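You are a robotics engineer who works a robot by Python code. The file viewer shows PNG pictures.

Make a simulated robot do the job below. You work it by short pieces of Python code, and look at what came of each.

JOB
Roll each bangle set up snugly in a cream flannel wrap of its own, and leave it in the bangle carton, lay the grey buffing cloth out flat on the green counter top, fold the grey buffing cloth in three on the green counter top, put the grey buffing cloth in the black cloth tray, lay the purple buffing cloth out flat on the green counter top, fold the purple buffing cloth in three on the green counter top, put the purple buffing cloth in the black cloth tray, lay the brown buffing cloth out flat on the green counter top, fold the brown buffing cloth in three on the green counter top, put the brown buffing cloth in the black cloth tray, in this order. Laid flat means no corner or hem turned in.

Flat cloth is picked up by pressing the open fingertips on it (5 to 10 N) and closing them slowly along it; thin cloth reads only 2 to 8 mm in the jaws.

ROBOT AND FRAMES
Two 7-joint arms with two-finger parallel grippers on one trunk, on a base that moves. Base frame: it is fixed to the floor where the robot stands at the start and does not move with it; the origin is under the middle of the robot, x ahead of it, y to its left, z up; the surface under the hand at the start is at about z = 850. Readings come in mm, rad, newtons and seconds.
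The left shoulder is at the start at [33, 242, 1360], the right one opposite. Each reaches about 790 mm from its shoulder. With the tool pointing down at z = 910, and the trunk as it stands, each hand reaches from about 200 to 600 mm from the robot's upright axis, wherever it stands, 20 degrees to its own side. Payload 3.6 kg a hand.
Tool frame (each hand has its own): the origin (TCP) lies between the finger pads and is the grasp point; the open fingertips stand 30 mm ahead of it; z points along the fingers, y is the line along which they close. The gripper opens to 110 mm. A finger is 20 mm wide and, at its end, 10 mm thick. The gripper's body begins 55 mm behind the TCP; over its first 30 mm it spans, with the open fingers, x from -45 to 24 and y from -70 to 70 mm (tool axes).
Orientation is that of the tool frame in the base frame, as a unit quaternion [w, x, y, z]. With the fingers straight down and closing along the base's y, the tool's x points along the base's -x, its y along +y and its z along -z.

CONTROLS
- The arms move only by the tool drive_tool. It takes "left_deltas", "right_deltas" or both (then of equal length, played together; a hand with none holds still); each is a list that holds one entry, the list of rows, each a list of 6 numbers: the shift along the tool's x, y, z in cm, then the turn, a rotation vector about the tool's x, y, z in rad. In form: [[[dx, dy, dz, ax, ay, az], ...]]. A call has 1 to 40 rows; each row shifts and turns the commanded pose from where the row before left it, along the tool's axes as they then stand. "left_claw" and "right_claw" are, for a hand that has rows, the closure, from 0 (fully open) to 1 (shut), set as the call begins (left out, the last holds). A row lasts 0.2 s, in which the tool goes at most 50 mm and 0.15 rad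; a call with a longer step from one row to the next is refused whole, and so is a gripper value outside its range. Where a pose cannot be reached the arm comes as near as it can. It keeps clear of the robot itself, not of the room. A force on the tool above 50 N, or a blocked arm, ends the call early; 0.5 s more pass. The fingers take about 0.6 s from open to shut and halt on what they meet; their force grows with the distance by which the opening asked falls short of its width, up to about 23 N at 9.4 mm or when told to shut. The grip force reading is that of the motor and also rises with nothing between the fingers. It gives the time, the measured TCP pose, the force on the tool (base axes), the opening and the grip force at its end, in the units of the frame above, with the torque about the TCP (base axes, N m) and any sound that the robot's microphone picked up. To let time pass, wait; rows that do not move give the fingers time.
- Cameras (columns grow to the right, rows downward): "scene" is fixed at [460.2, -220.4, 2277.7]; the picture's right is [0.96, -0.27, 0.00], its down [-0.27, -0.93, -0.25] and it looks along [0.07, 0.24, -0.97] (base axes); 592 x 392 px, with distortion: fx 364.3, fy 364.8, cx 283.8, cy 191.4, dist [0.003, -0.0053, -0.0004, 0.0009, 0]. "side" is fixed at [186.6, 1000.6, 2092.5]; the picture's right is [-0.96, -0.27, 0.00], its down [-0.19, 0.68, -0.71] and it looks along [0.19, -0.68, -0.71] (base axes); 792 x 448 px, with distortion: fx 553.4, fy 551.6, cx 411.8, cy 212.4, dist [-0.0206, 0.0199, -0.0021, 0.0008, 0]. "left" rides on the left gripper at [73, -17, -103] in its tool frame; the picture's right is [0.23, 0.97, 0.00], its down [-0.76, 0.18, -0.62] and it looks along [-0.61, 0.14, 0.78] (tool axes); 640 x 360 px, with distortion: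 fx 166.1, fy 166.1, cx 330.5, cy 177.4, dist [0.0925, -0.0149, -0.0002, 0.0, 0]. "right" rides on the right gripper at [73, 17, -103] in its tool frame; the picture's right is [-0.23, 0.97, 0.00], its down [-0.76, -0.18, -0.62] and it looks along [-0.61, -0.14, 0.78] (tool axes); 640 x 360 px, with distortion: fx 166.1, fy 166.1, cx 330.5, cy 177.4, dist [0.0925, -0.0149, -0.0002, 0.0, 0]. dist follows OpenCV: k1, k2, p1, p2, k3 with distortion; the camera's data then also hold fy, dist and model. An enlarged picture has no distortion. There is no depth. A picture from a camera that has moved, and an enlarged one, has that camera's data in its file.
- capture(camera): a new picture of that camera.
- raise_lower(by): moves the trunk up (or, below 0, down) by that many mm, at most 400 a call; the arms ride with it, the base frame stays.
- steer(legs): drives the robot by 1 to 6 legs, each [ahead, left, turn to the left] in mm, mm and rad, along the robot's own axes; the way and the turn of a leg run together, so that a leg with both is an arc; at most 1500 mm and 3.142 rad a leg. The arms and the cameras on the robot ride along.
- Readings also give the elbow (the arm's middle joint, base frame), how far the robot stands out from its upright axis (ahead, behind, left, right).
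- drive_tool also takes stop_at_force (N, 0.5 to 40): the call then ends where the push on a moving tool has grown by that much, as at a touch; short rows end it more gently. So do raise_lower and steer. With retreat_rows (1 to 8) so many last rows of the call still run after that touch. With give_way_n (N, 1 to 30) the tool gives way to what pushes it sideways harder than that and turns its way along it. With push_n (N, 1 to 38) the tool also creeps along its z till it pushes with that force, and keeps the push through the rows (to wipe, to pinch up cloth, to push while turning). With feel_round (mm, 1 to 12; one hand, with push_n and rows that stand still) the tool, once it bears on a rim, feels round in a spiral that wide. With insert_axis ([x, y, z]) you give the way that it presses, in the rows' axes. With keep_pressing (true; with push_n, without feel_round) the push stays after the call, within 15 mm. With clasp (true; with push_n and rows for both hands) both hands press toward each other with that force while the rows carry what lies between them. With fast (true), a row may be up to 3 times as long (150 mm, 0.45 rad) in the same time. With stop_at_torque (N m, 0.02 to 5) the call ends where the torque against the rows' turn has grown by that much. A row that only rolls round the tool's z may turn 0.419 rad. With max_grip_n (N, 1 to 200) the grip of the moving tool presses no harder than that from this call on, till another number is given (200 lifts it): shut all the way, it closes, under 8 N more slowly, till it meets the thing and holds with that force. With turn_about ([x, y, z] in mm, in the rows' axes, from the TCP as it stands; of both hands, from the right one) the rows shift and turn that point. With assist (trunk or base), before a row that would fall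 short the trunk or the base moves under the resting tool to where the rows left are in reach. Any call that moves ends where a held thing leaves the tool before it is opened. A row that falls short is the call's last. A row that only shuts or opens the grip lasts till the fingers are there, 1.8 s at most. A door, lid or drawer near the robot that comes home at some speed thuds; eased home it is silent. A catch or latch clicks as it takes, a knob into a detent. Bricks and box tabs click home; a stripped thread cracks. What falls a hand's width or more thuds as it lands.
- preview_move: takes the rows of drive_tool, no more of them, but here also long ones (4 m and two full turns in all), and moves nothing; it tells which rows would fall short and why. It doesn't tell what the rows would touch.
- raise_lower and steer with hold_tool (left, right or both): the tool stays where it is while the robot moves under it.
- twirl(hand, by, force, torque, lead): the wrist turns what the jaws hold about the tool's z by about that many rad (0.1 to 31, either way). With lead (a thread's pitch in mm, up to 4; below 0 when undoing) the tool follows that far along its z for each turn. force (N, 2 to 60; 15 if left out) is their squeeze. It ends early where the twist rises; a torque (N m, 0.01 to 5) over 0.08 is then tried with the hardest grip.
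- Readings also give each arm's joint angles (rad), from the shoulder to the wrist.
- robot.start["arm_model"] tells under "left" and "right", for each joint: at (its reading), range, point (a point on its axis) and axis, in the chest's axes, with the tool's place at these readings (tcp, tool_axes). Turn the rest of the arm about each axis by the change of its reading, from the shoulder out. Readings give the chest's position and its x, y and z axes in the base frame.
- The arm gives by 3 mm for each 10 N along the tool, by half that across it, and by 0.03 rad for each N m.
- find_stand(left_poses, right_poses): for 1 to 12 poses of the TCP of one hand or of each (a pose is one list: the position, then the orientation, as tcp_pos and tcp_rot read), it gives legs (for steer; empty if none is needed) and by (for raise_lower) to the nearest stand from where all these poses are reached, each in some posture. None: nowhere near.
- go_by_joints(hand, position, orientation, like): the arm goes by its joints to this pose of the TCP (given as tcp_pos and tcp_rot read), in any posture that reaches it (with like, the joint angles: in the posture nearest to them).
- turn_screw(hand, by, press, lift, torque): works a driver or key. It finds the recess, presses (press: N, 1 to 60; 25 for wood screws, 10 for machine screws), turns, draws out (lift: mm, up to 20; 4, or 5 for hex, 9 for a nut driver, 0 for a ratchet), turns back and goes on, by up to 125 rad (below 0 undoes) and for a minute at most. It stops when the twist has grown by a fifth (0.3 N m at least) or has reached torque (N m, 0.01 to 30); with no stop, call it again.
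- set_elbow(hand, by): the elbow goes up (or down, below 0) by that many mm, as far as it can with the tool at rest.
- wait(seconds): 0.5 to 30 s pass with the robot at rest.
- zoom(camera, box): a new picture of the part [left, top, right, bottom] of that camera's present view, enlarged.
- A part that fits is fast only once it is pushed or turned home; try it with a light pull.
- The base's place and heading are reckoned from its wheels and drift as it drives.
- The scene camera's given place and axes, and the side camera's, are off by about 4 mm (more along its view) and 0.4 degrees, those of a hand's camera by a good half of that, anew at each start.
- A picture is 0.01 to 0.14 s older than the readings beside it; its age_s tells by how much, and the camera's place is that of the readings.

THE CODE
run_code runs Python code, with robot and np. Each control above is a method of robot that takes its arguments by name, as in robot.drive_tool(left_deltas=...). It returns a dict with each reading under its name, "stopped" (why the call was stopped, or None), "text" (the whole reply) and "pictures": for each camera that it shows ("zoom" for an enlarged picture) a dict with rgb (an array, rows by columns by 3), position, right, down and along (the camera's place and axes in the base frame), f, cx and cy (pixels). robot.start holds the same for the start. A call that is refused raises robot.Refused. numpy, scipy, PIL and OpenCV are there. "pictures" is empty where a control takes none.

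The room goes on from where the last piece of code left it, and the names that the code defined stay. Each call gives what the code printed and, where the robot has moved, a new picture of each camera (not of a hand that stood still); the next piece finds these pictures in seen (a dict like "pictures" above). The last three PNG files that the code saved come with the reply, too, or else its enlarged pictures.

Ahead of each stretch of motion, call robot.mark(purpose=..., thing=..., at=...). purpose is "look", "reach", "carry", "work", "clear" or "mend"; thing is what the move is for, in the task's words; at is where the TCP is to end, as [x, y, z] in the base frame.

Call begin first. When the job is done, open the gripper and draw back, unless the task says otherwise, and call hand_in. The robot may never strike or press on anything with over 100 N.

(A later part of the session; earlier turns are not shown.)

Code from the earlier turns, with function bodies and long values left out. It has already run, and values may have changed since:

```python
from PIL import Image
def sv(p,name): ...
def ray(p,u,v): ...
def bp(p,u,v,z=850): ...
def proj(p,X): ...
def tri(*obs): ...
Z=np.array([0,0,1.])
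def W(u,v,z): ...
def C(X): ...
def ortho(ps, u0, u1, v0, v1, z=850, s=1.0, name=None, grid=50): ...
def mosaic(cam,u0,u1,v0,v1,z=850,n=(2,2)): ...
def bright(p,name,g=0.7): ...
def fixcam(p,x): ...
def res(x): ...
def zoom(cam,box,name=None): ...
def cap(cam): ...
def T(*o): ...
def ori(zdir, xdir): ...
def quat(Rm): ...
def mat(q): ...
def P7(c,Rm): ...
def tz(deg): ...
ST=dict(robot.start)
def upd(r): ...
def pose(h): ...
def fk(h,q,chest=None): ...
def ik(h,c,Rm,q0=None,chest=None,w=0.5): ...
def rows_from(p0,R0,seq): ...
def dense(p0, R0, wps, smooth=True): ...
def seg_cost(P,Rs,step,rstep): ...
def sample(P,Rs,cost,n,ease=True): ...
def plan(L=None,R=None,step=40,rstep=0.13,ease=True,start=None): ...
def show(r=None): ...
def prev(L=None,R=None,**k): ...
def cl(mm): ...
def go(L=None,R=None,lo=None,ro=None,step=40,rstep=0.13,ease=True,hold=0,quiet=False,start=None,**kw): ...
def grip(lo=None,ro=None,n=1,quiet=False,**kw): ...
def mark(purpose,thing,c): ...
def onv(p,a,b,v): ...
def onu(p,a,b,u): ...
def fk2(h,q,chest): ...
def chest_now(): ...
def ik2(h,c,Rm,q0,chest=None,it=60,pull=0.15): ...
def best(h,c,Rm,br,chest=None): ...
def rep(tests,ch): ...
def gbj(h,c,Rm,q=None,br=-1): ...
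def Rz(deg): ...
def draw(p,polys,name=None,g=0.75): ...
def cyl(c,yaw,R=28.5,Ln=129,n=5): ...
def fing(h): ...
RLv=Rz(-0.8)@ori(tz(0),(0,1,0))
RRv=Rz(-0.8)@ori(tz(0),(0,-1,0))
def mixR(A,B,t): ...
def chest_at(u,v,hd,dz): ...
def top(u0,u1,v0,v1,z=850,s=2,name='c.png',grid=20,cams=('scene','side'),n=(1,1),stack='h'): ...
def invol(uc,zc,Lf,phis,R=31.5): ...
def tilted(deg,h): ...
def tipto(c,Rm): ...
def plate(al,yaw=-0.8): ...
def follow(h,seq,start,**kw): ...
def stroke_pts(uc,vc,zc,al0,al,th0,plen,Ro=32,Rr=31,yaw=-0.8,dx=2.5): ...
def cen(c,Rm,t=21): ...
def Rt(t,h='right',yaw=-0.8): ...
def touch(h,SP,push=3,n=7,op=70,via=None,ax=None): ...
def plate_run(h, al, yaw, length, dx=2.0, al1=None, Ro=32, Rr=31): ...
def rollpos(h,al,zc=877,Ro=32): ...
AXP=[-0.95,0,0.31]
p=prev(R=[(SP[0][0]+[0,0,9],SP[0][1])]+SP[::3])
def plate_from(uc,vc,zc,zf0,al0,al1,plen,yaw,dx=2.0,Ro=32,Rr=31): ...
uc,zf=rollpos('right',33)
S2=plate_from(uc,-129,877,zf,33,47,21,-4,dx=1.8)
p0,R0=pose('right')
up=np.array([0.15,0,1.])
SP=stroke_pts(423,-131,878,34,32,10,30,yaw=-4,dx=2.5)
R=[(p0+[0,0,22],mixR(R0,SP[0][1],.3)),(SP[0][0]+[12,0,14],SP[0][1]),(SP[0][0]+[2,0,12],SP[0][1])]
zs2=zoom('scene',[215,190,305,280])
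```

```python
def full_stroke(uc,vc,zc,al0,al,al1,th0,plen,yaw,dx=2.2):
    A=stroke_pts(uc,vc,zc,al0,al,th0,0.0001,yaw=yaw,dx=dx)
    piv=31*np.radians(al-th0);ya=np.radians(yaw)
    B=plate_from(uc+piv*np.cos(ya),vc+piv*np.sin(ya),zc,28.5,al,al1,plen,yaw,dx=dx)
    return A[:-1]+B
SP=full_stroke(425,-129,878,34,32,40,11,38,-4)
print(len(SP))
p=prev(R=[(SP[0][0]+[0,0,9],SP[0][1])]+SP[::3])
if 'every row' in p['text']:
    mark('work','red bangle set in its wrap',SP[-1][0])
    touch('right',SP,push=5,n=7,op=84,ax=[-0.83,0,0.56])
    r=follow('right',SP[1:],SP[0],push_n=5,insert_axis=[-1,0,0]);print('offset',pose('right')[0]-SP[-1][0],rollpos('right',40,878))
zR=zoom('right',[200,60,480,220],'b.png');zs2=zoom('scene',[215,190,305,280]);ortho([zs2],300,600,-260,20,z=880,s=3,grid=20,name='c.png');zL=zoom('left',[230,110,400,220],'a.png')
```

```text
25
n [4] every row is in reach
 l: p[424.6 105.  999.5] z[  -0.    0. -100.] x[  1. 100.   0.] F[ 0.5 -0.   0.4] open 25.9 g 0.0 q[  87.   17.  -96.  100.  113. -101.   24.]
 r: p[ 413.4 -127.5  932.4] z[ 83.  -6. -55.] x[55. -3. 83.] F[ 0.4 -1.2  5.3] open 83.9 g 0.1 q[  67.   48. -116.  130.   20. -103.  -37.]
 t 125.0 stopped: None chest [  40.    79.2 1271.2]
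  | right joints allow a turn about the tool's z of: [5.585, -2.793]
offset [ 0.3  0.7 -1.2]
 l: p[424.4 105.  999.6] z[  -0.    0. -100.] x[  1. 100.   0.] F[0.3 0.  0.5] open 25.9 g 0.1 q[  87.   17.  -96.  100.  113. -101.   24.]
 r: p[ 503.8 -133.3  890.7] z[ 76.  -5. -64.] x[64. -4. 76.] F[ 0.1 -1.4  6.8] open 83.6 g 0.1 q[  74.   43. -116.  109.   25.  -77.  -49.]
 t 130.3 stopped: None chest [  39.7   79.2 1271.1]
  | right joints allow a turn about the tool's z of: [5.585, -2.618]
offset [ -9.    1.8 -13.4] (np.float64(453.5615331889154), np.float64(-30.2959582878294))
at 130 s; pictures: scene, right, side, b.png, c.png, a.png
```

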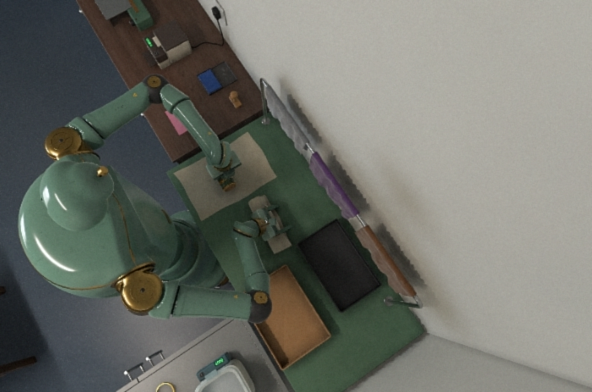

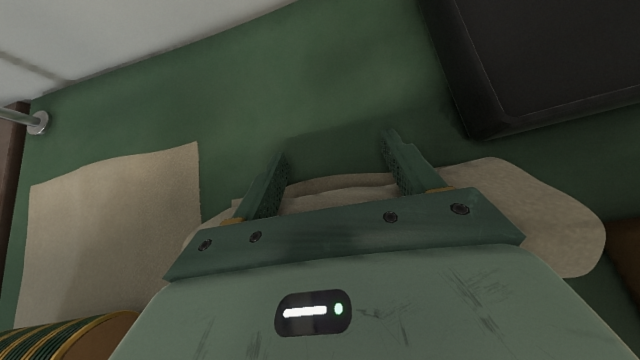

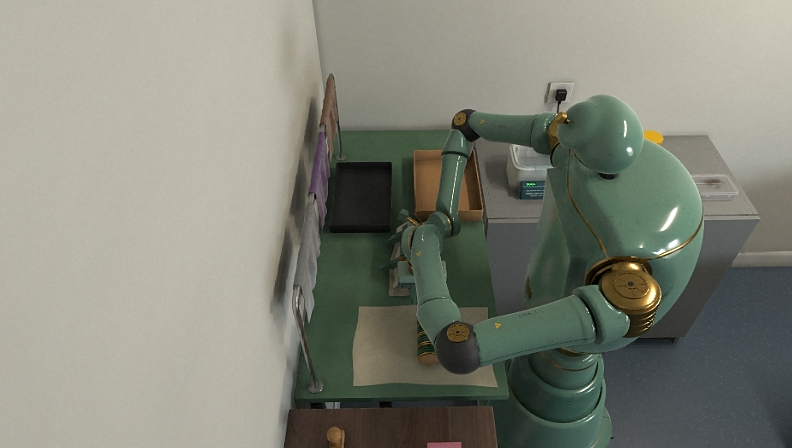

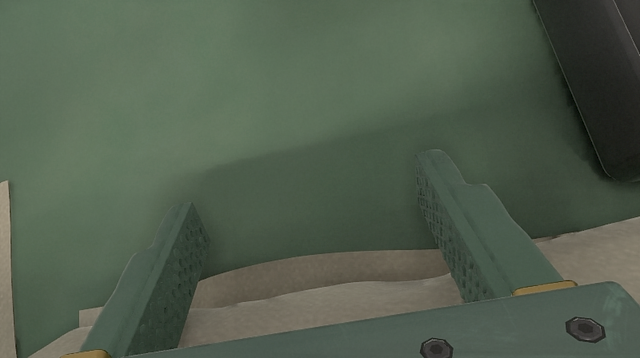

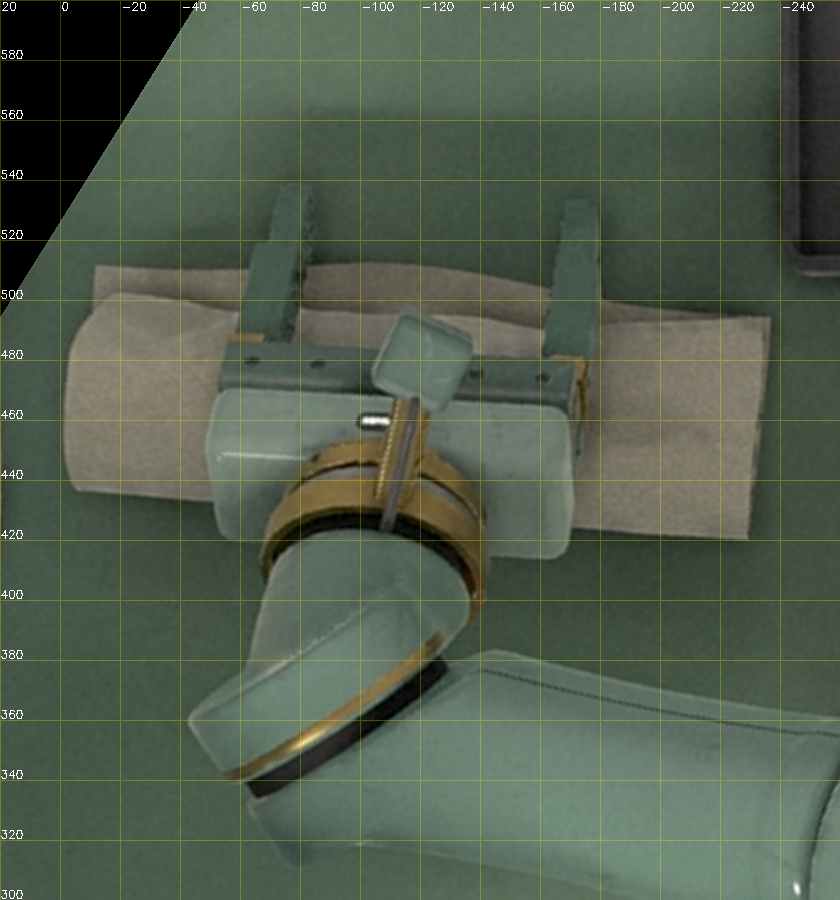

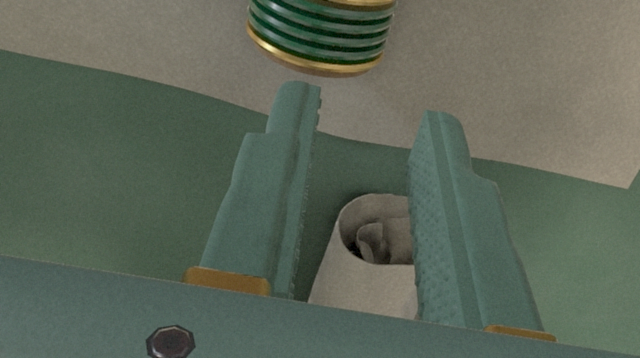

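```python
def ease_off(h,SP):
    p0,R0=pose(h);k='L' if h=='left' else 'R'
    go(**{k:[(p0+np.array([0.15,0,1.])*7,R0)]},step=2,ease=False,quiet=True)
    return go(**{k:[(p0+[0,0,21],mixR(R0,SP[0][1],.3)),(SP[0][0]+[12,0,14],SP[0][1]),(SP[0][0]+[2,0,12],SP[0][1])]},step=16,quiet=True)
SP=stroke_pts(457,-131,878.5,33,31,11,14,yaw=-4,dx=2.2)
ease_off('right',SP)
zs2=zoom('scene',[215,190,305,280]);ortho([zs2],380,560,-260,20,z=880,s=3,grid=20,name='c.png');zL=zoom('left',[280,140,380,200],'a.png')
```

```text
at 133 s; pictures: scene, right, side, c.png, a.png
```

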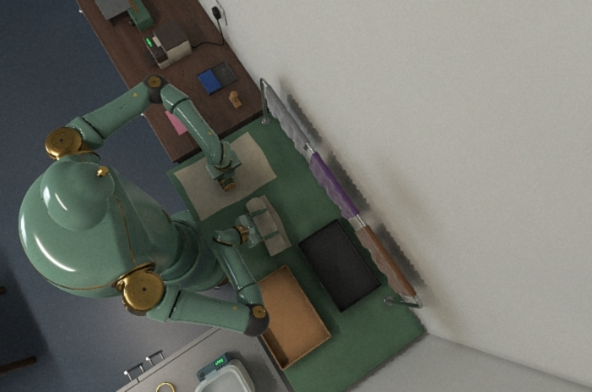

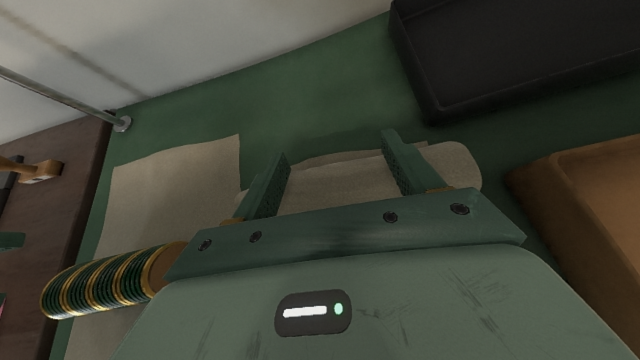

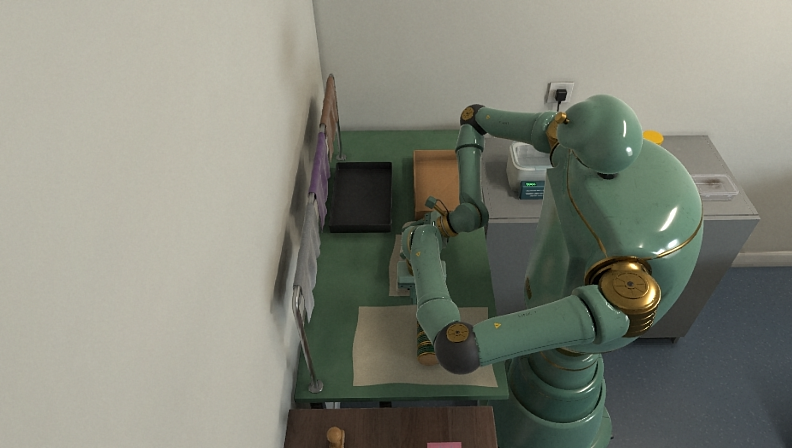

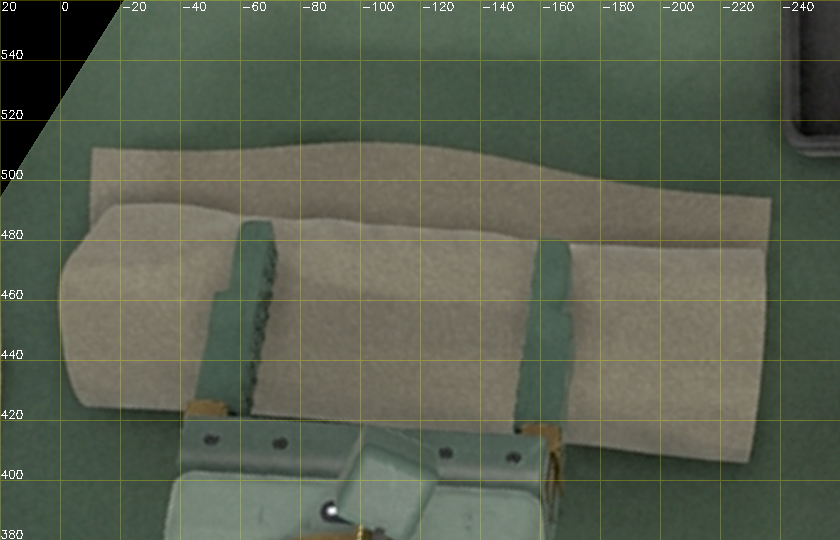

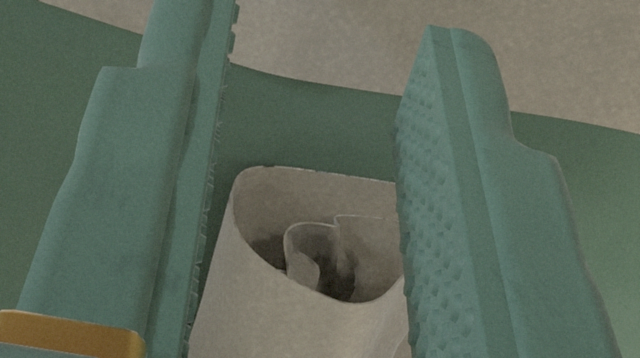

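```python
SP=stroke_pts(446.5,-130,878.5,33,31,11,24,yaw=-4,dx=2.2)
mark('work','red bangle set in its wrap',SP[-1][0])
touch('right',SP,push=5,n=7,op=84,ax=[-0.83,0,0.56])
r=follow('right',SP[1:],SP[0],push_n=5,insert_axis=[-1,0,0]);print('offset',pose('right')[0]-SP[-1][0],rollpos('right',31,878.5))
zs2=zoom('scene',[215,190,305,280]);ortho([zs2],380,560,-260,20,z=880,s=3,grid=20,name='c.png');zL=zoom('left',[280,140,380,200],'a.png');zR=zoom('right',[200,60,480,220],'b.png')
```

```text
l: p[424.6 105.1 999.5] z[  -0.    0. -100.] x[  1. 100.   0.] F[ 0.3 -0.1  0.4] open 25.9 g 0.0 q[  87.   17.  -96.  100.  112. -101.   24.]
 r: p[ 435.2 -128.3  931.8] z[ 84.  -6. -53.] x[53. -3. 84.] F[ 0.5 -0.5  4.9] open 83.7 g 0.1 q[  69.   48. -115.  126.   19.  -99.  -39.]
 t 135.6 stopped: None chest [  39.8   79.5 1271.8]
  | right joints allow a turn about the tool's z of: [5.585, -2.793]
offset [ 1.   0.8 -2. ]
 l: p[425.  104.8 999.4] z[   0.    0. -100.] x[  1. 100.   0.] F[ 0.4 -0.1  0.4] open 25.9 g 0.0 q[  87.   17.  -96.  100.  112. -101.   24.]
 r: p[ 496.6 -133.4  908.6] z[ 86.  -6. -51.] x[51. -3. 86.] F[ 0.7 -0.5  2. ] open 83.7 g 0.1 q[  71.   44. -115.  112.   15.  -86.  -41.]
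 t 139.2 stopped: None chest [  40.3   79.2 1271.7]
  | right joints allow a turn about the tool's z of: [5.585, -2.793]
offset [-2.4  0.2 -8.2] (np.float64(465.1025624514316), np.float64(-11.457457063769997))
at 139 s; pictures: scene, right, side, c.png, a.png, b.png
```

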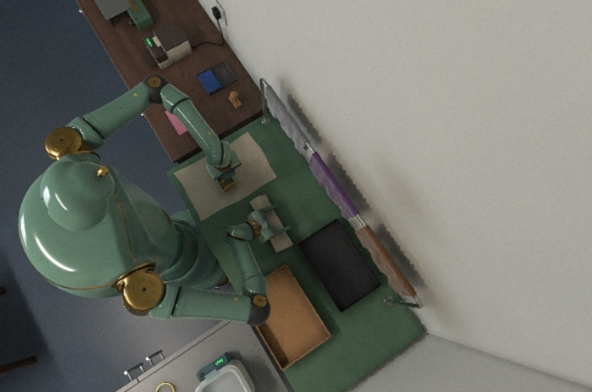

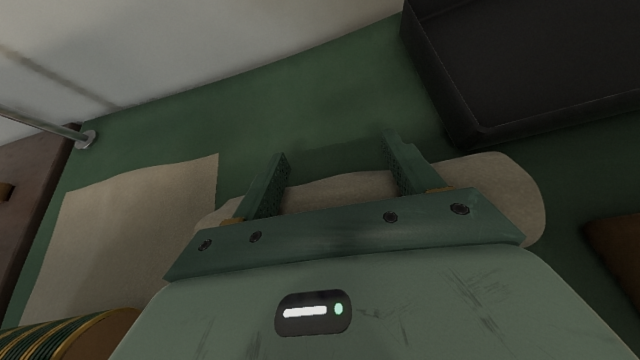

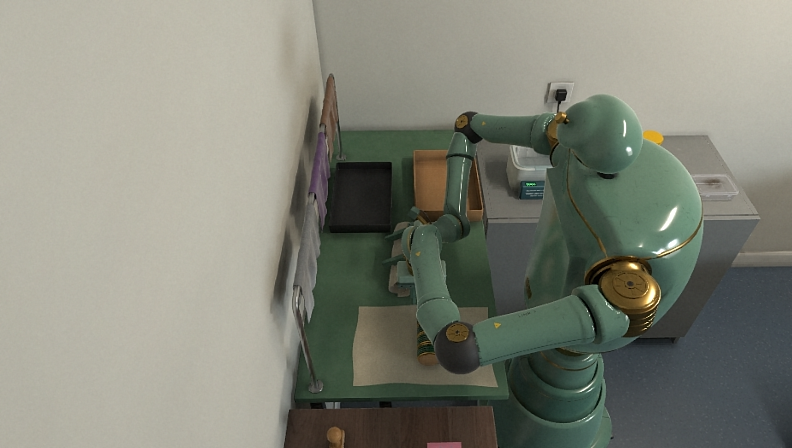

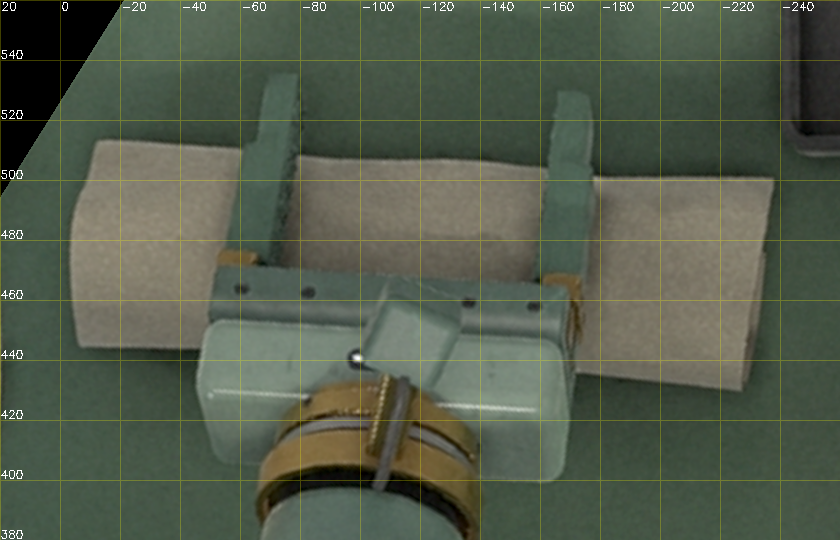

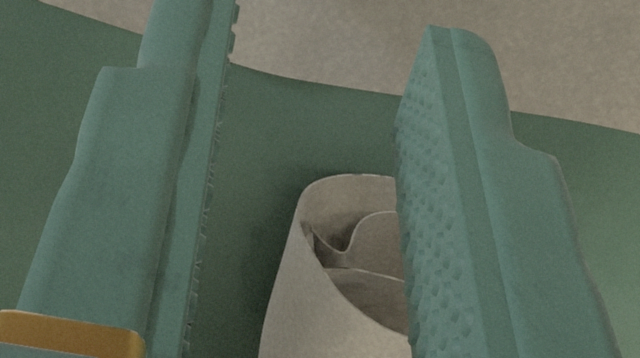

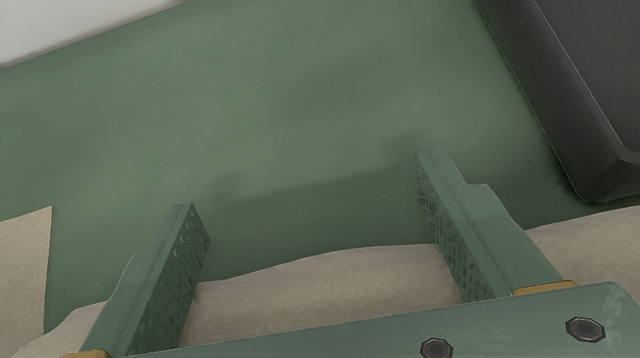

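```python
p0,R0=pose('right');Rv=Rt(0,yaw=-3.5)
mark('reach','rolled red bangle set',(470,-128,895))
go(R=[(p0+np.array([0.15,0,1.])*7,R0)],step=2,ease=False,quiet=True)
R=[(p0+[0,0,25],mixR(R0,Rv,.1)),((478,-130,958),mixR(R0,Rv,.5)),((468,-128,958),Rv)]
r=go(R=R,ro=88,step=25)
zR=zoom('right',[230,10,430,220],'b.png')
zc=zoom('scene',[232,255,340,378],'a.png');zd=zoom('side',[400,135,500,235],'c.png')
```

```text
l: p[425.  104.9 999.5] z[  -0.    0. -100.] x[  1. 100.   0.] F[0.3 0.  0.4] open 25.9 g 0.1 q[  87.   17.  -96.  100.  112. -101.   24.]
 r: p[ 467.7 -127.   958.5] z[  -0.   -0. -100.] x[  -6. -100.    0.] F[-0.1  0.  -0.3] open 87.8 g 0.0 q[  73.   43.  -83.  101.  105. -103.    4.]
 t 143.8 stopped: None chest [  40.2   79.3 1271.7]
  | right joints allow a turn about the tool's z of: [2.967, -3.142]
at 144 s; pictures: scene, right, side, b.png, a.png, c.png
```

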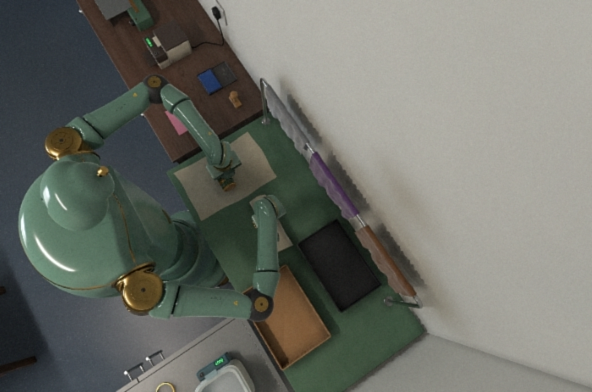

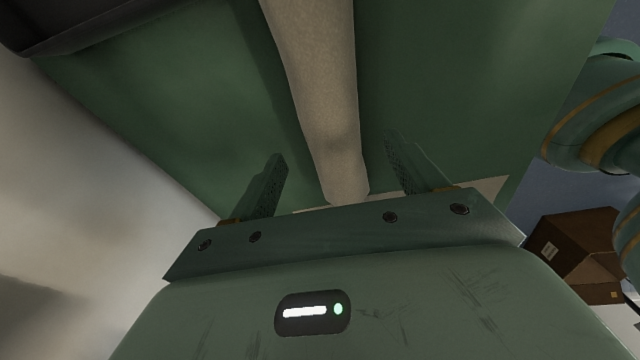

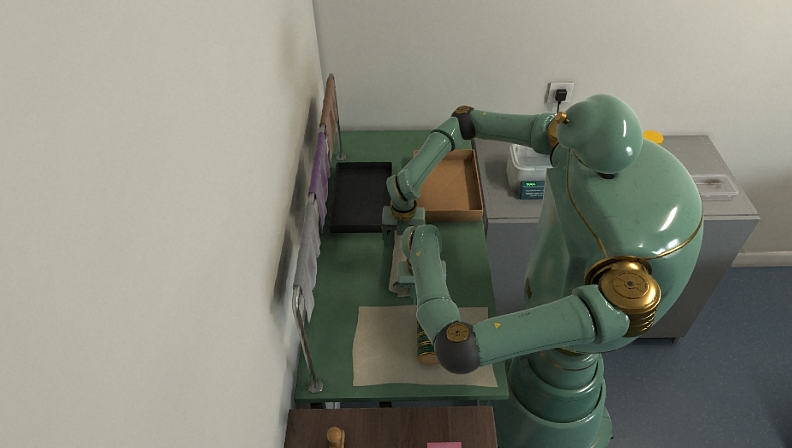

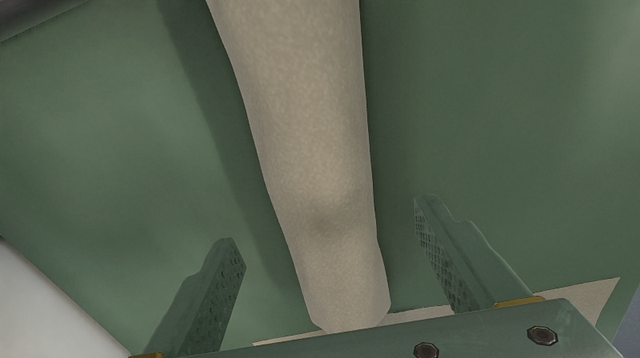

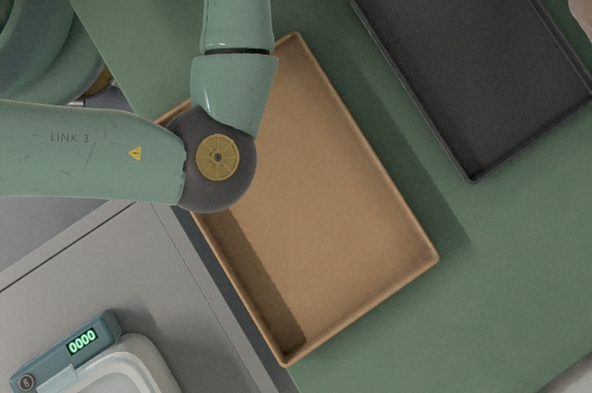

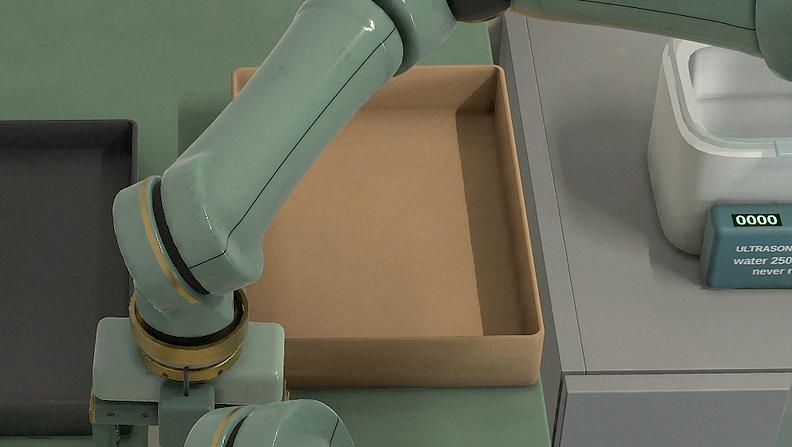

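```python
print('near R',T((zc,285,367),(zd,502,66)),'far R',T((zc,440,260),(zd,232,69)))
h=T((zc,285,367),(zd,502,66))[0][2]
print('far L',C(bp(zc,298,30,h)),'near L',C(bp(zd,544,338,h)),'bottom nearL',C(bp(zd,540,386,850)))
print('tray far R',T((zc,472,184),(zd,137,120)))
pr_=cap('right');ortho([pr_,zR],400,540,-230,20,z=880,s=3.5,grid=10,name='a.png');
```

```text
near R (array([ 233.4, -583.5,  897.6]), [1.3, 1.3]) far R (array([ 439.3, -583.6,  895.8]), [0.9, 0.9])
far L [ 438.8 -287.2  897.6] near L [ 228.7 -286.5  897.6] bottom nearL [ 227.2 -286.7  850. ]
tray far R (array([ 514. , -537.8,  883.6]), [1.1, 1.1])
at 144 s; pictures: a.png
```

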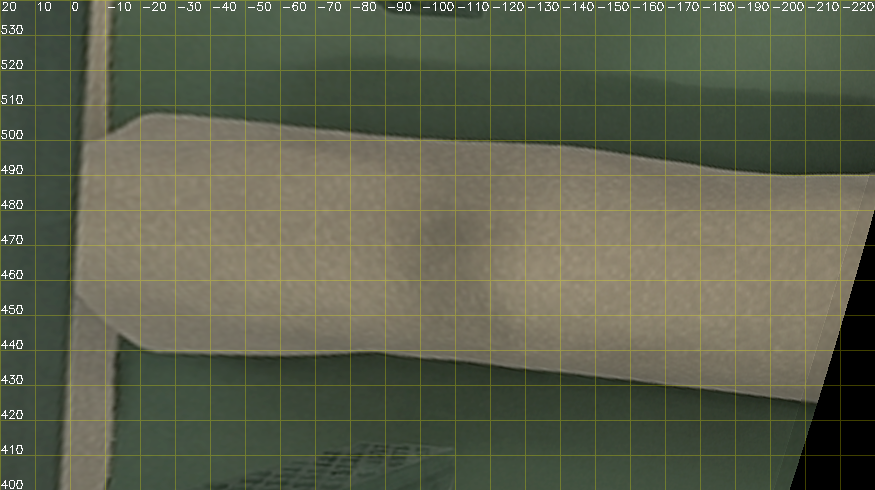

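```python
Rv=Rt(0,yaw=-5)
r=go(R=[((467,-128,925),Rv)],step=18,quiet=True)
r=go(R=[((467,-128,894),Rv)],step=8,stop_at_force=4,quiet=True)
r=grip(ro=0,n=2,max_grip_n=16)
R0_=Rt(0,yaw=0)
R=[((466,-128,925),Rv),((455,-150,968),Rv),((400,-290,975),Rt(0,yaw=-2)),((335,-420,968),R0_),((322,-439,955),R0_)]
p=prev(R=R+[((289,-439,899),R0_)],step=30)
if 'every row' in p['text'] and ST['right_opening']>55:
    mark('carry','rolled red bangle set',(289,-439,899))
    r=go(R=R,step=30)
zR=zoom('right',[200,0,460,220],'b.png');zd=zoom('side',[400,135,500,235],'c.png')
pr_=cap('right');ortho([pr_],200,480,-620,-270,z=898,s=2.5,grid=20,name='a.png');
```

```text
l: p[424.9 105.  999.5] z[  -0.    0. -100.] x[  1. 100.   0.] F[0.2 0.  0.4] open 25.9 g 0.0 q[  87.   17.  -96.  100.  112. -101.   24.]
 r: p[ 467.1 -128.1  894.2] z[  -0.    0. -100.] x[  -9. -100.   -0.] F[-0.4 -0.1  0.8] open 59.5 g 15.1 q[ 66.  40. -83.  95.  96. -95.  -1.]
 t 147.8 stopped: None chest [  40.1   79.3 1271.7]
  | right joints allow a turn about the tool's z of: [2.967, -2.967]
n [17] every row is in reach
 l: p[424.9 104.7 999.5] z[   0.    0. -100.] x[  1. 100.   0.] F[0.3 0.  0.3] open 25.9 g 0.1 q[  87.   17.  -96.  100.  112. -101.   24.]
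 r: p[ 321.5 -440.1  953.6] z[   1.    0. -100.] x[   0. -100.   -0.] F[-0.1  0.  -1.6] open 59.5 g 14.8 q[ 58.  94. -79. 108. 105. -75. -55.]
 t 151.2 stopped: None chest [  40.1   79.  1271.7]
  | right joints allow a turn about the tool's z of: [3.84, -1.92]
at 152 s; pictures: scene, right, side, b.png, c.png, a.png
```

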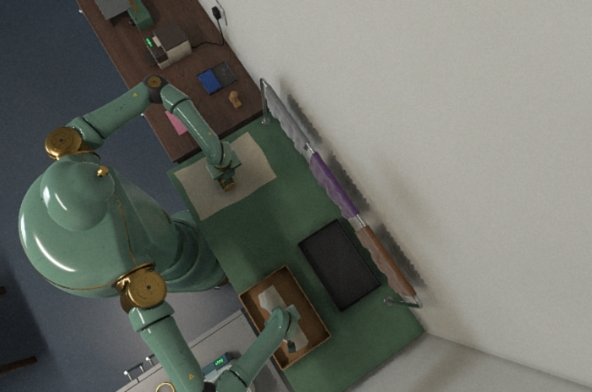

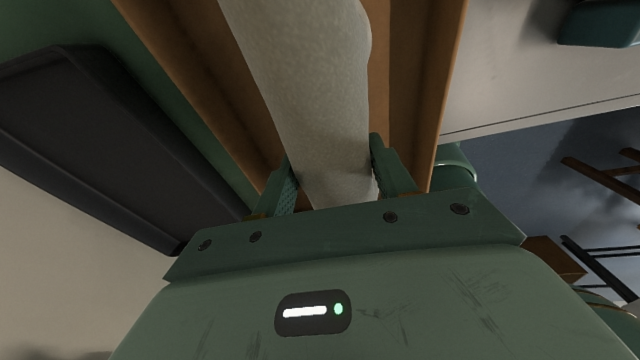

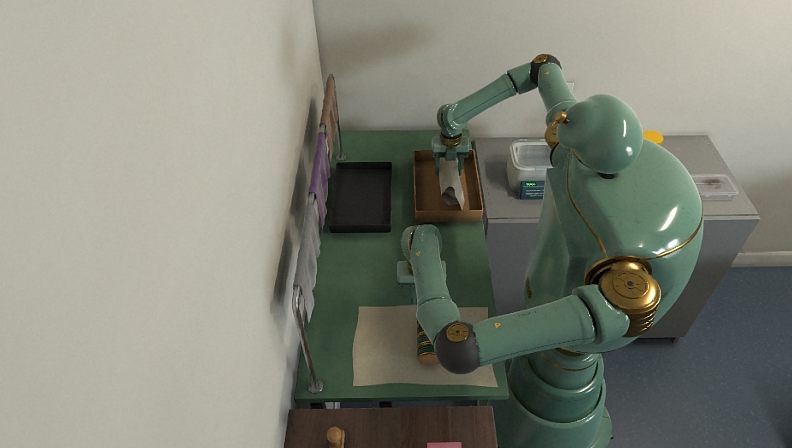

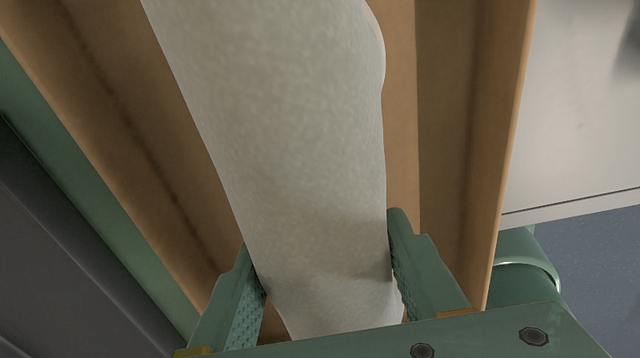

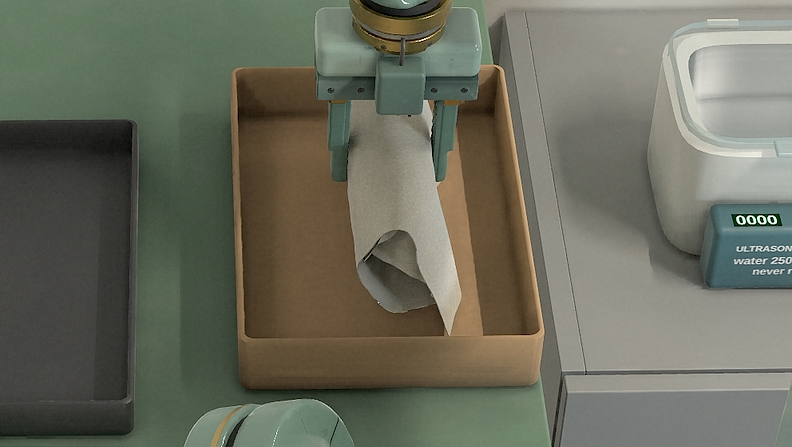

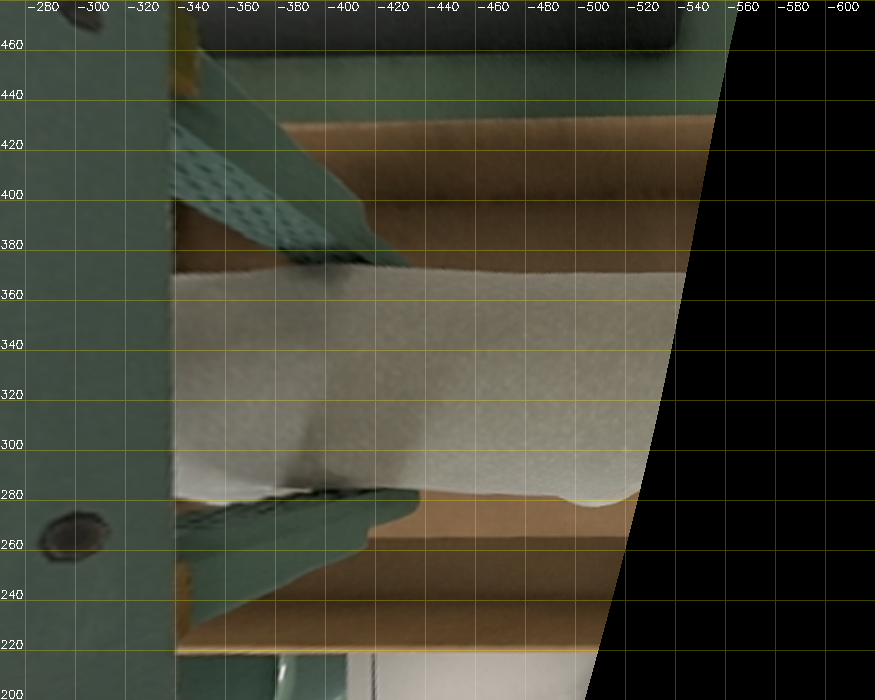

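```python
Rb=Rt(5,yaw=0)
R=[((324,-440,936),R0_),((308,-440,925),Rt(2,yaw=0)),((290,-440,913),Rb),((281,-440,904),Rb)]
r=go(R=R,step=9,quiet=True)
r=go(R=[((279,-440,893),Rb)],step=3,stop_at_force=3)
zR=zoom('right',[200,0,460,220],'b.png');zd=zoom('side',[400,135,500,235],'c.png');zc=zoom('scene',[232,255,340,378],'a.png')
```

```text
l: p[424.8 104.9 999.5] z[   0.    0. -100.] x[  1. 100.   0.] F[0.3 0.1 0.3] open 25.9 g 0.0 q[  87.   17.  -96.  100.  112. -101.   24.]
 r: p[ 281.8 -439.1  904.4] z[   8.   -0. -100.] x[  -0. -100.    0.] F[-0.1 -0.1 -0.9] open 59.5 g 15.5 q[ 51.  98. -87. 111.  92. -54. -57.]
 t 155.4 stopped: stopped in row 2 (right hand): the force on the tool changed by as much as was asked; the commanded pose now lies on the row's line, as far along as the tool got chest [  40.    79.2 1271.7]
  | right joints allow a turn about the tool's z of: [4.014, -1.92]
  | stopped in row 2 (right hand): the force on the tool changed by as much as was asked; the commanded pose now lies on the row's line, as far along as the tool got
at 155 s; pictures: scene, right, side, b.png, c.png, a.png
```

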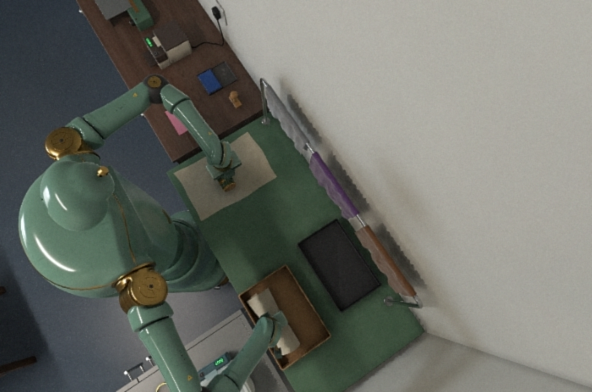

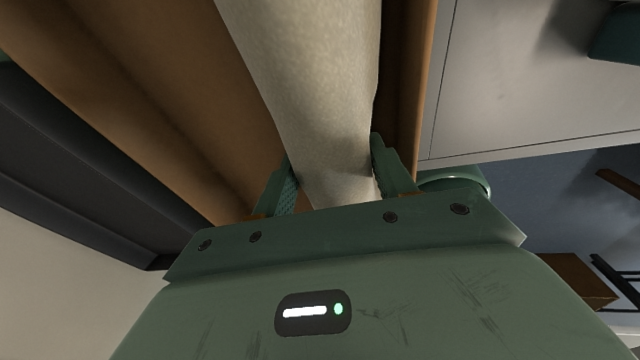

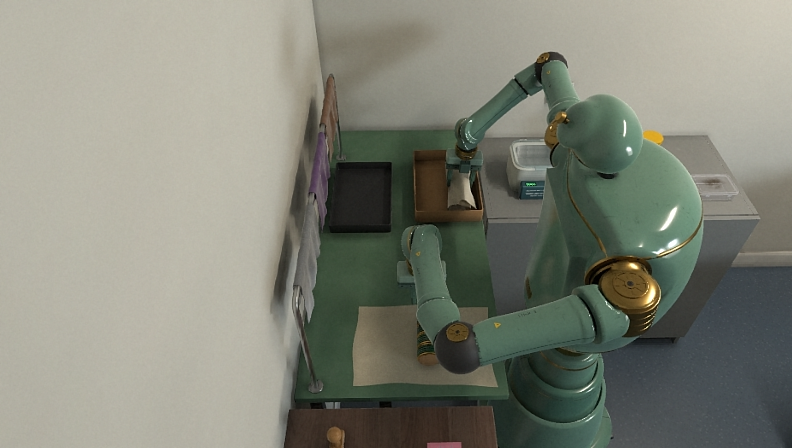

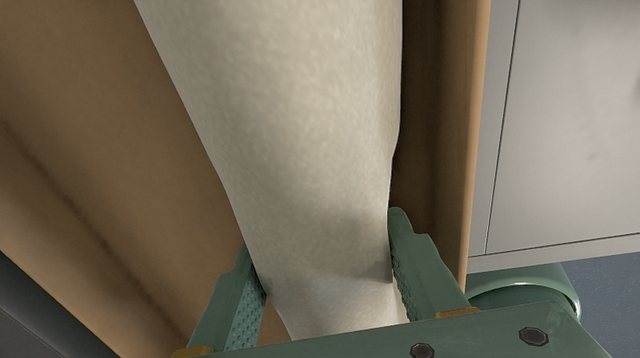

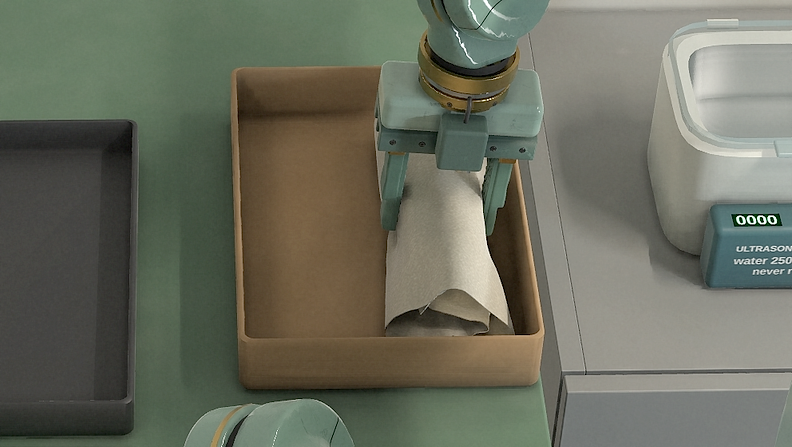

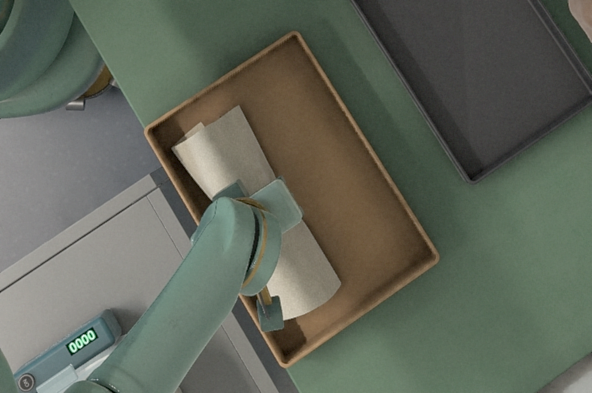

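```python
r=grip(ro=0,n=6,push_n=3)
mark('clear','rolled red bangle set',(285,-430,975))
r=grip(ro=70,n=2,quiet=True)
p0,R0=pose('right')
r=go(R=[(p0+[-1,0,50],R0),((300,-380,985),R0_)],step=22)
zR=zoom('right',[200,0,460,220],'b.png');zd=zoom('side',[410,150,490,225],'c.png');zc=zoom('scene',[232,255,340,378],'a.png')
```

```text
l: p[424.8 104.9 999.5] z[   0.    0. -100.] x[  1. 100.   0.] F[ 0.4 -0.   0.3] open 25.9 g 0.1 q[  87.   17.  -96.  100.  112. -101.   24.]
 r: p[ 281.4 -438.9  904.2] z[   8.   -0. -100.] x[  -0. -100.    0.] F[ 0.2 -0.3  1.1] open 59.5 g 15.6 q[ 51.  98. -87. 111.  91. -54. -57.]
 t 156.8 stopped: None chest [  40.1   79.2 1271.7]
  | right joints allow a turn about the tool's z of: [4.014, -1.92]
 l: p[425.  104.9 999.4] z[   0.    0. -100.] x[  1. 100.   0.] F[0.5 0.2 0.3] open 25.9 g 0.1 q[  87.   17.  -96.  100.  112. -101.   24.]
 r: p[ 299.9 -380.9  985.2] z[   0.    0. -100.] x[  -0. -100.   -0.] F[-0.  -0.1  0. ] open 69.5 g 0.0 q[ 53.  98. -72. 123. 105. -80. -40.]
 t 159.6 stopped: None chest [  40.3   79.3 1271.7]
  | right joints allow a turn about the tool's z of: [3.665, -2.269]
at 160 s; pictures: scene, right, side, b.png, c.png, a.png
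```

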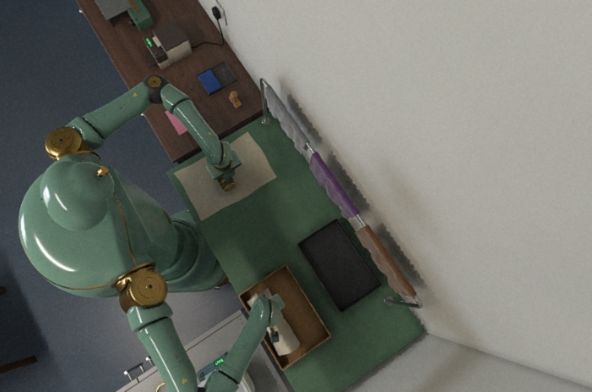

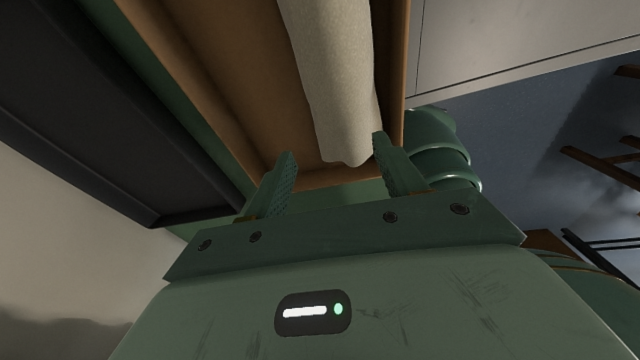

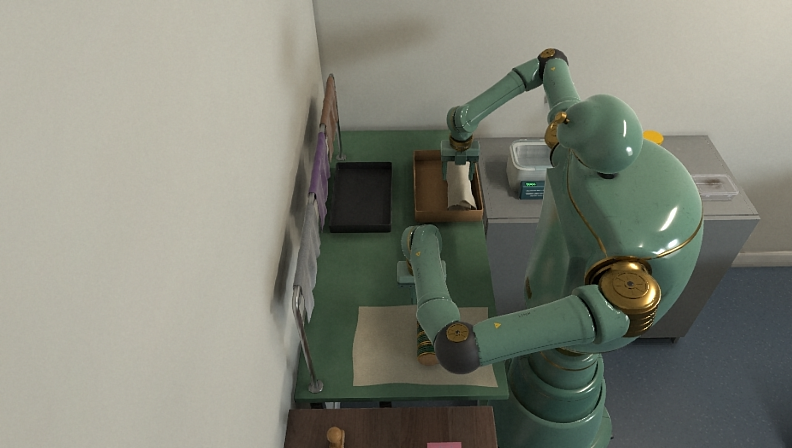

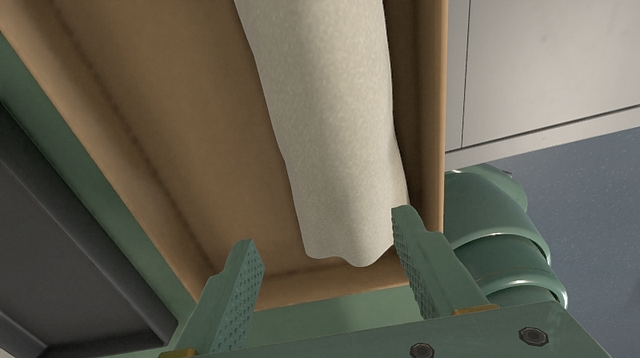

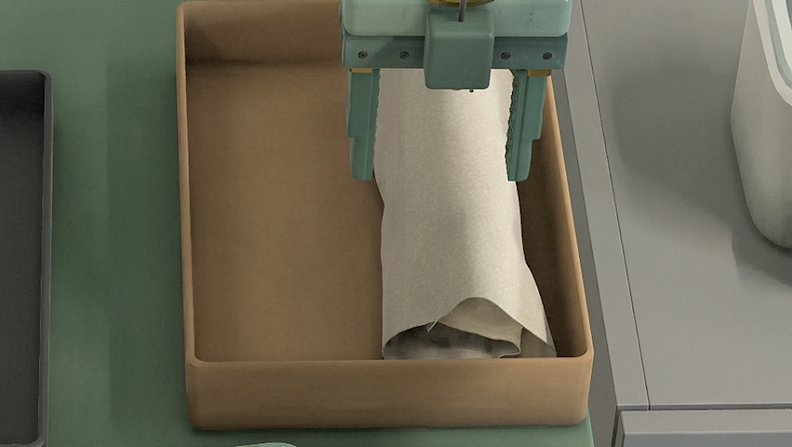

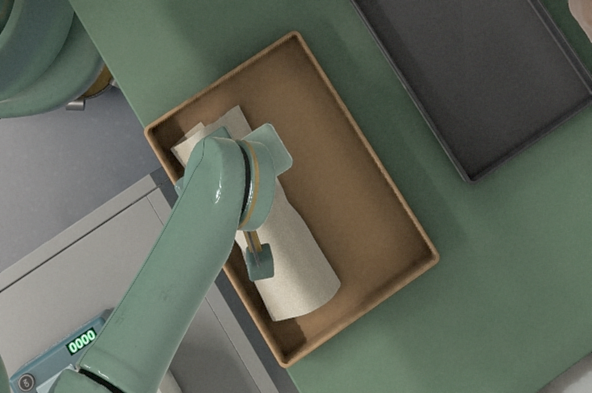

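```python
L=[((380,170,990),RLv),((290,222,945),RLv),((268,227,900),RLv)]
R=[((305,-200,985),RRv),((280,30,945),RRv),((268,64,900),RRv)]
p=prev(L=L,R=R)
if 'every row' in p['text']:
    mark('reach','cream flannel wrap',(267,227,880))
    r=go(L=L,R=R,lo=28,ro=28,step=38)
pl_=cap('left');pr_=cap('right')
o1=ortho([pl_],200,480,100,320,z=849,s=2,grid=20);o2=ortho([pr_],200,480,-30,190,z=849,s=2,grid=20)
Image.fromarray(np.hstack([o1,o2])).save('c.png')
zc=zoom('scene',[232,255,340,378],'a.png');zd=zoom('side',[410,150,490,225],'b.png')
```

```text
n [13, 13] every row is in reach
 l: p[267.9 227.7 900.4] z[  -0.   -0. -100.] x[  1. 100.  -0.] F[0.2 0.  0.5] open 28.9 g 0.0 q[  71.   42. -108.  134.   82.  -95.   36.]
 r: p[267.8  63.9 898.9] z[   0.   -0. -100.] x[  -1. -100.    0.] F[ 0.  -0.2  0.1] open 27.6 g 0.1 q[  56.   16.  -92.  118.   91. -119.   51.]
 t 163.4 stopped: None chest [  40.1   79.5 1271.5]
  | left joints allow a turn about the tool's z of: [3.665, -2.269]
  | right joints allow a turn about the tool's z of: [2.094, -3.84]
at 163 s; pictures: scene, right, left, side, c.png, a.png, b.png
```

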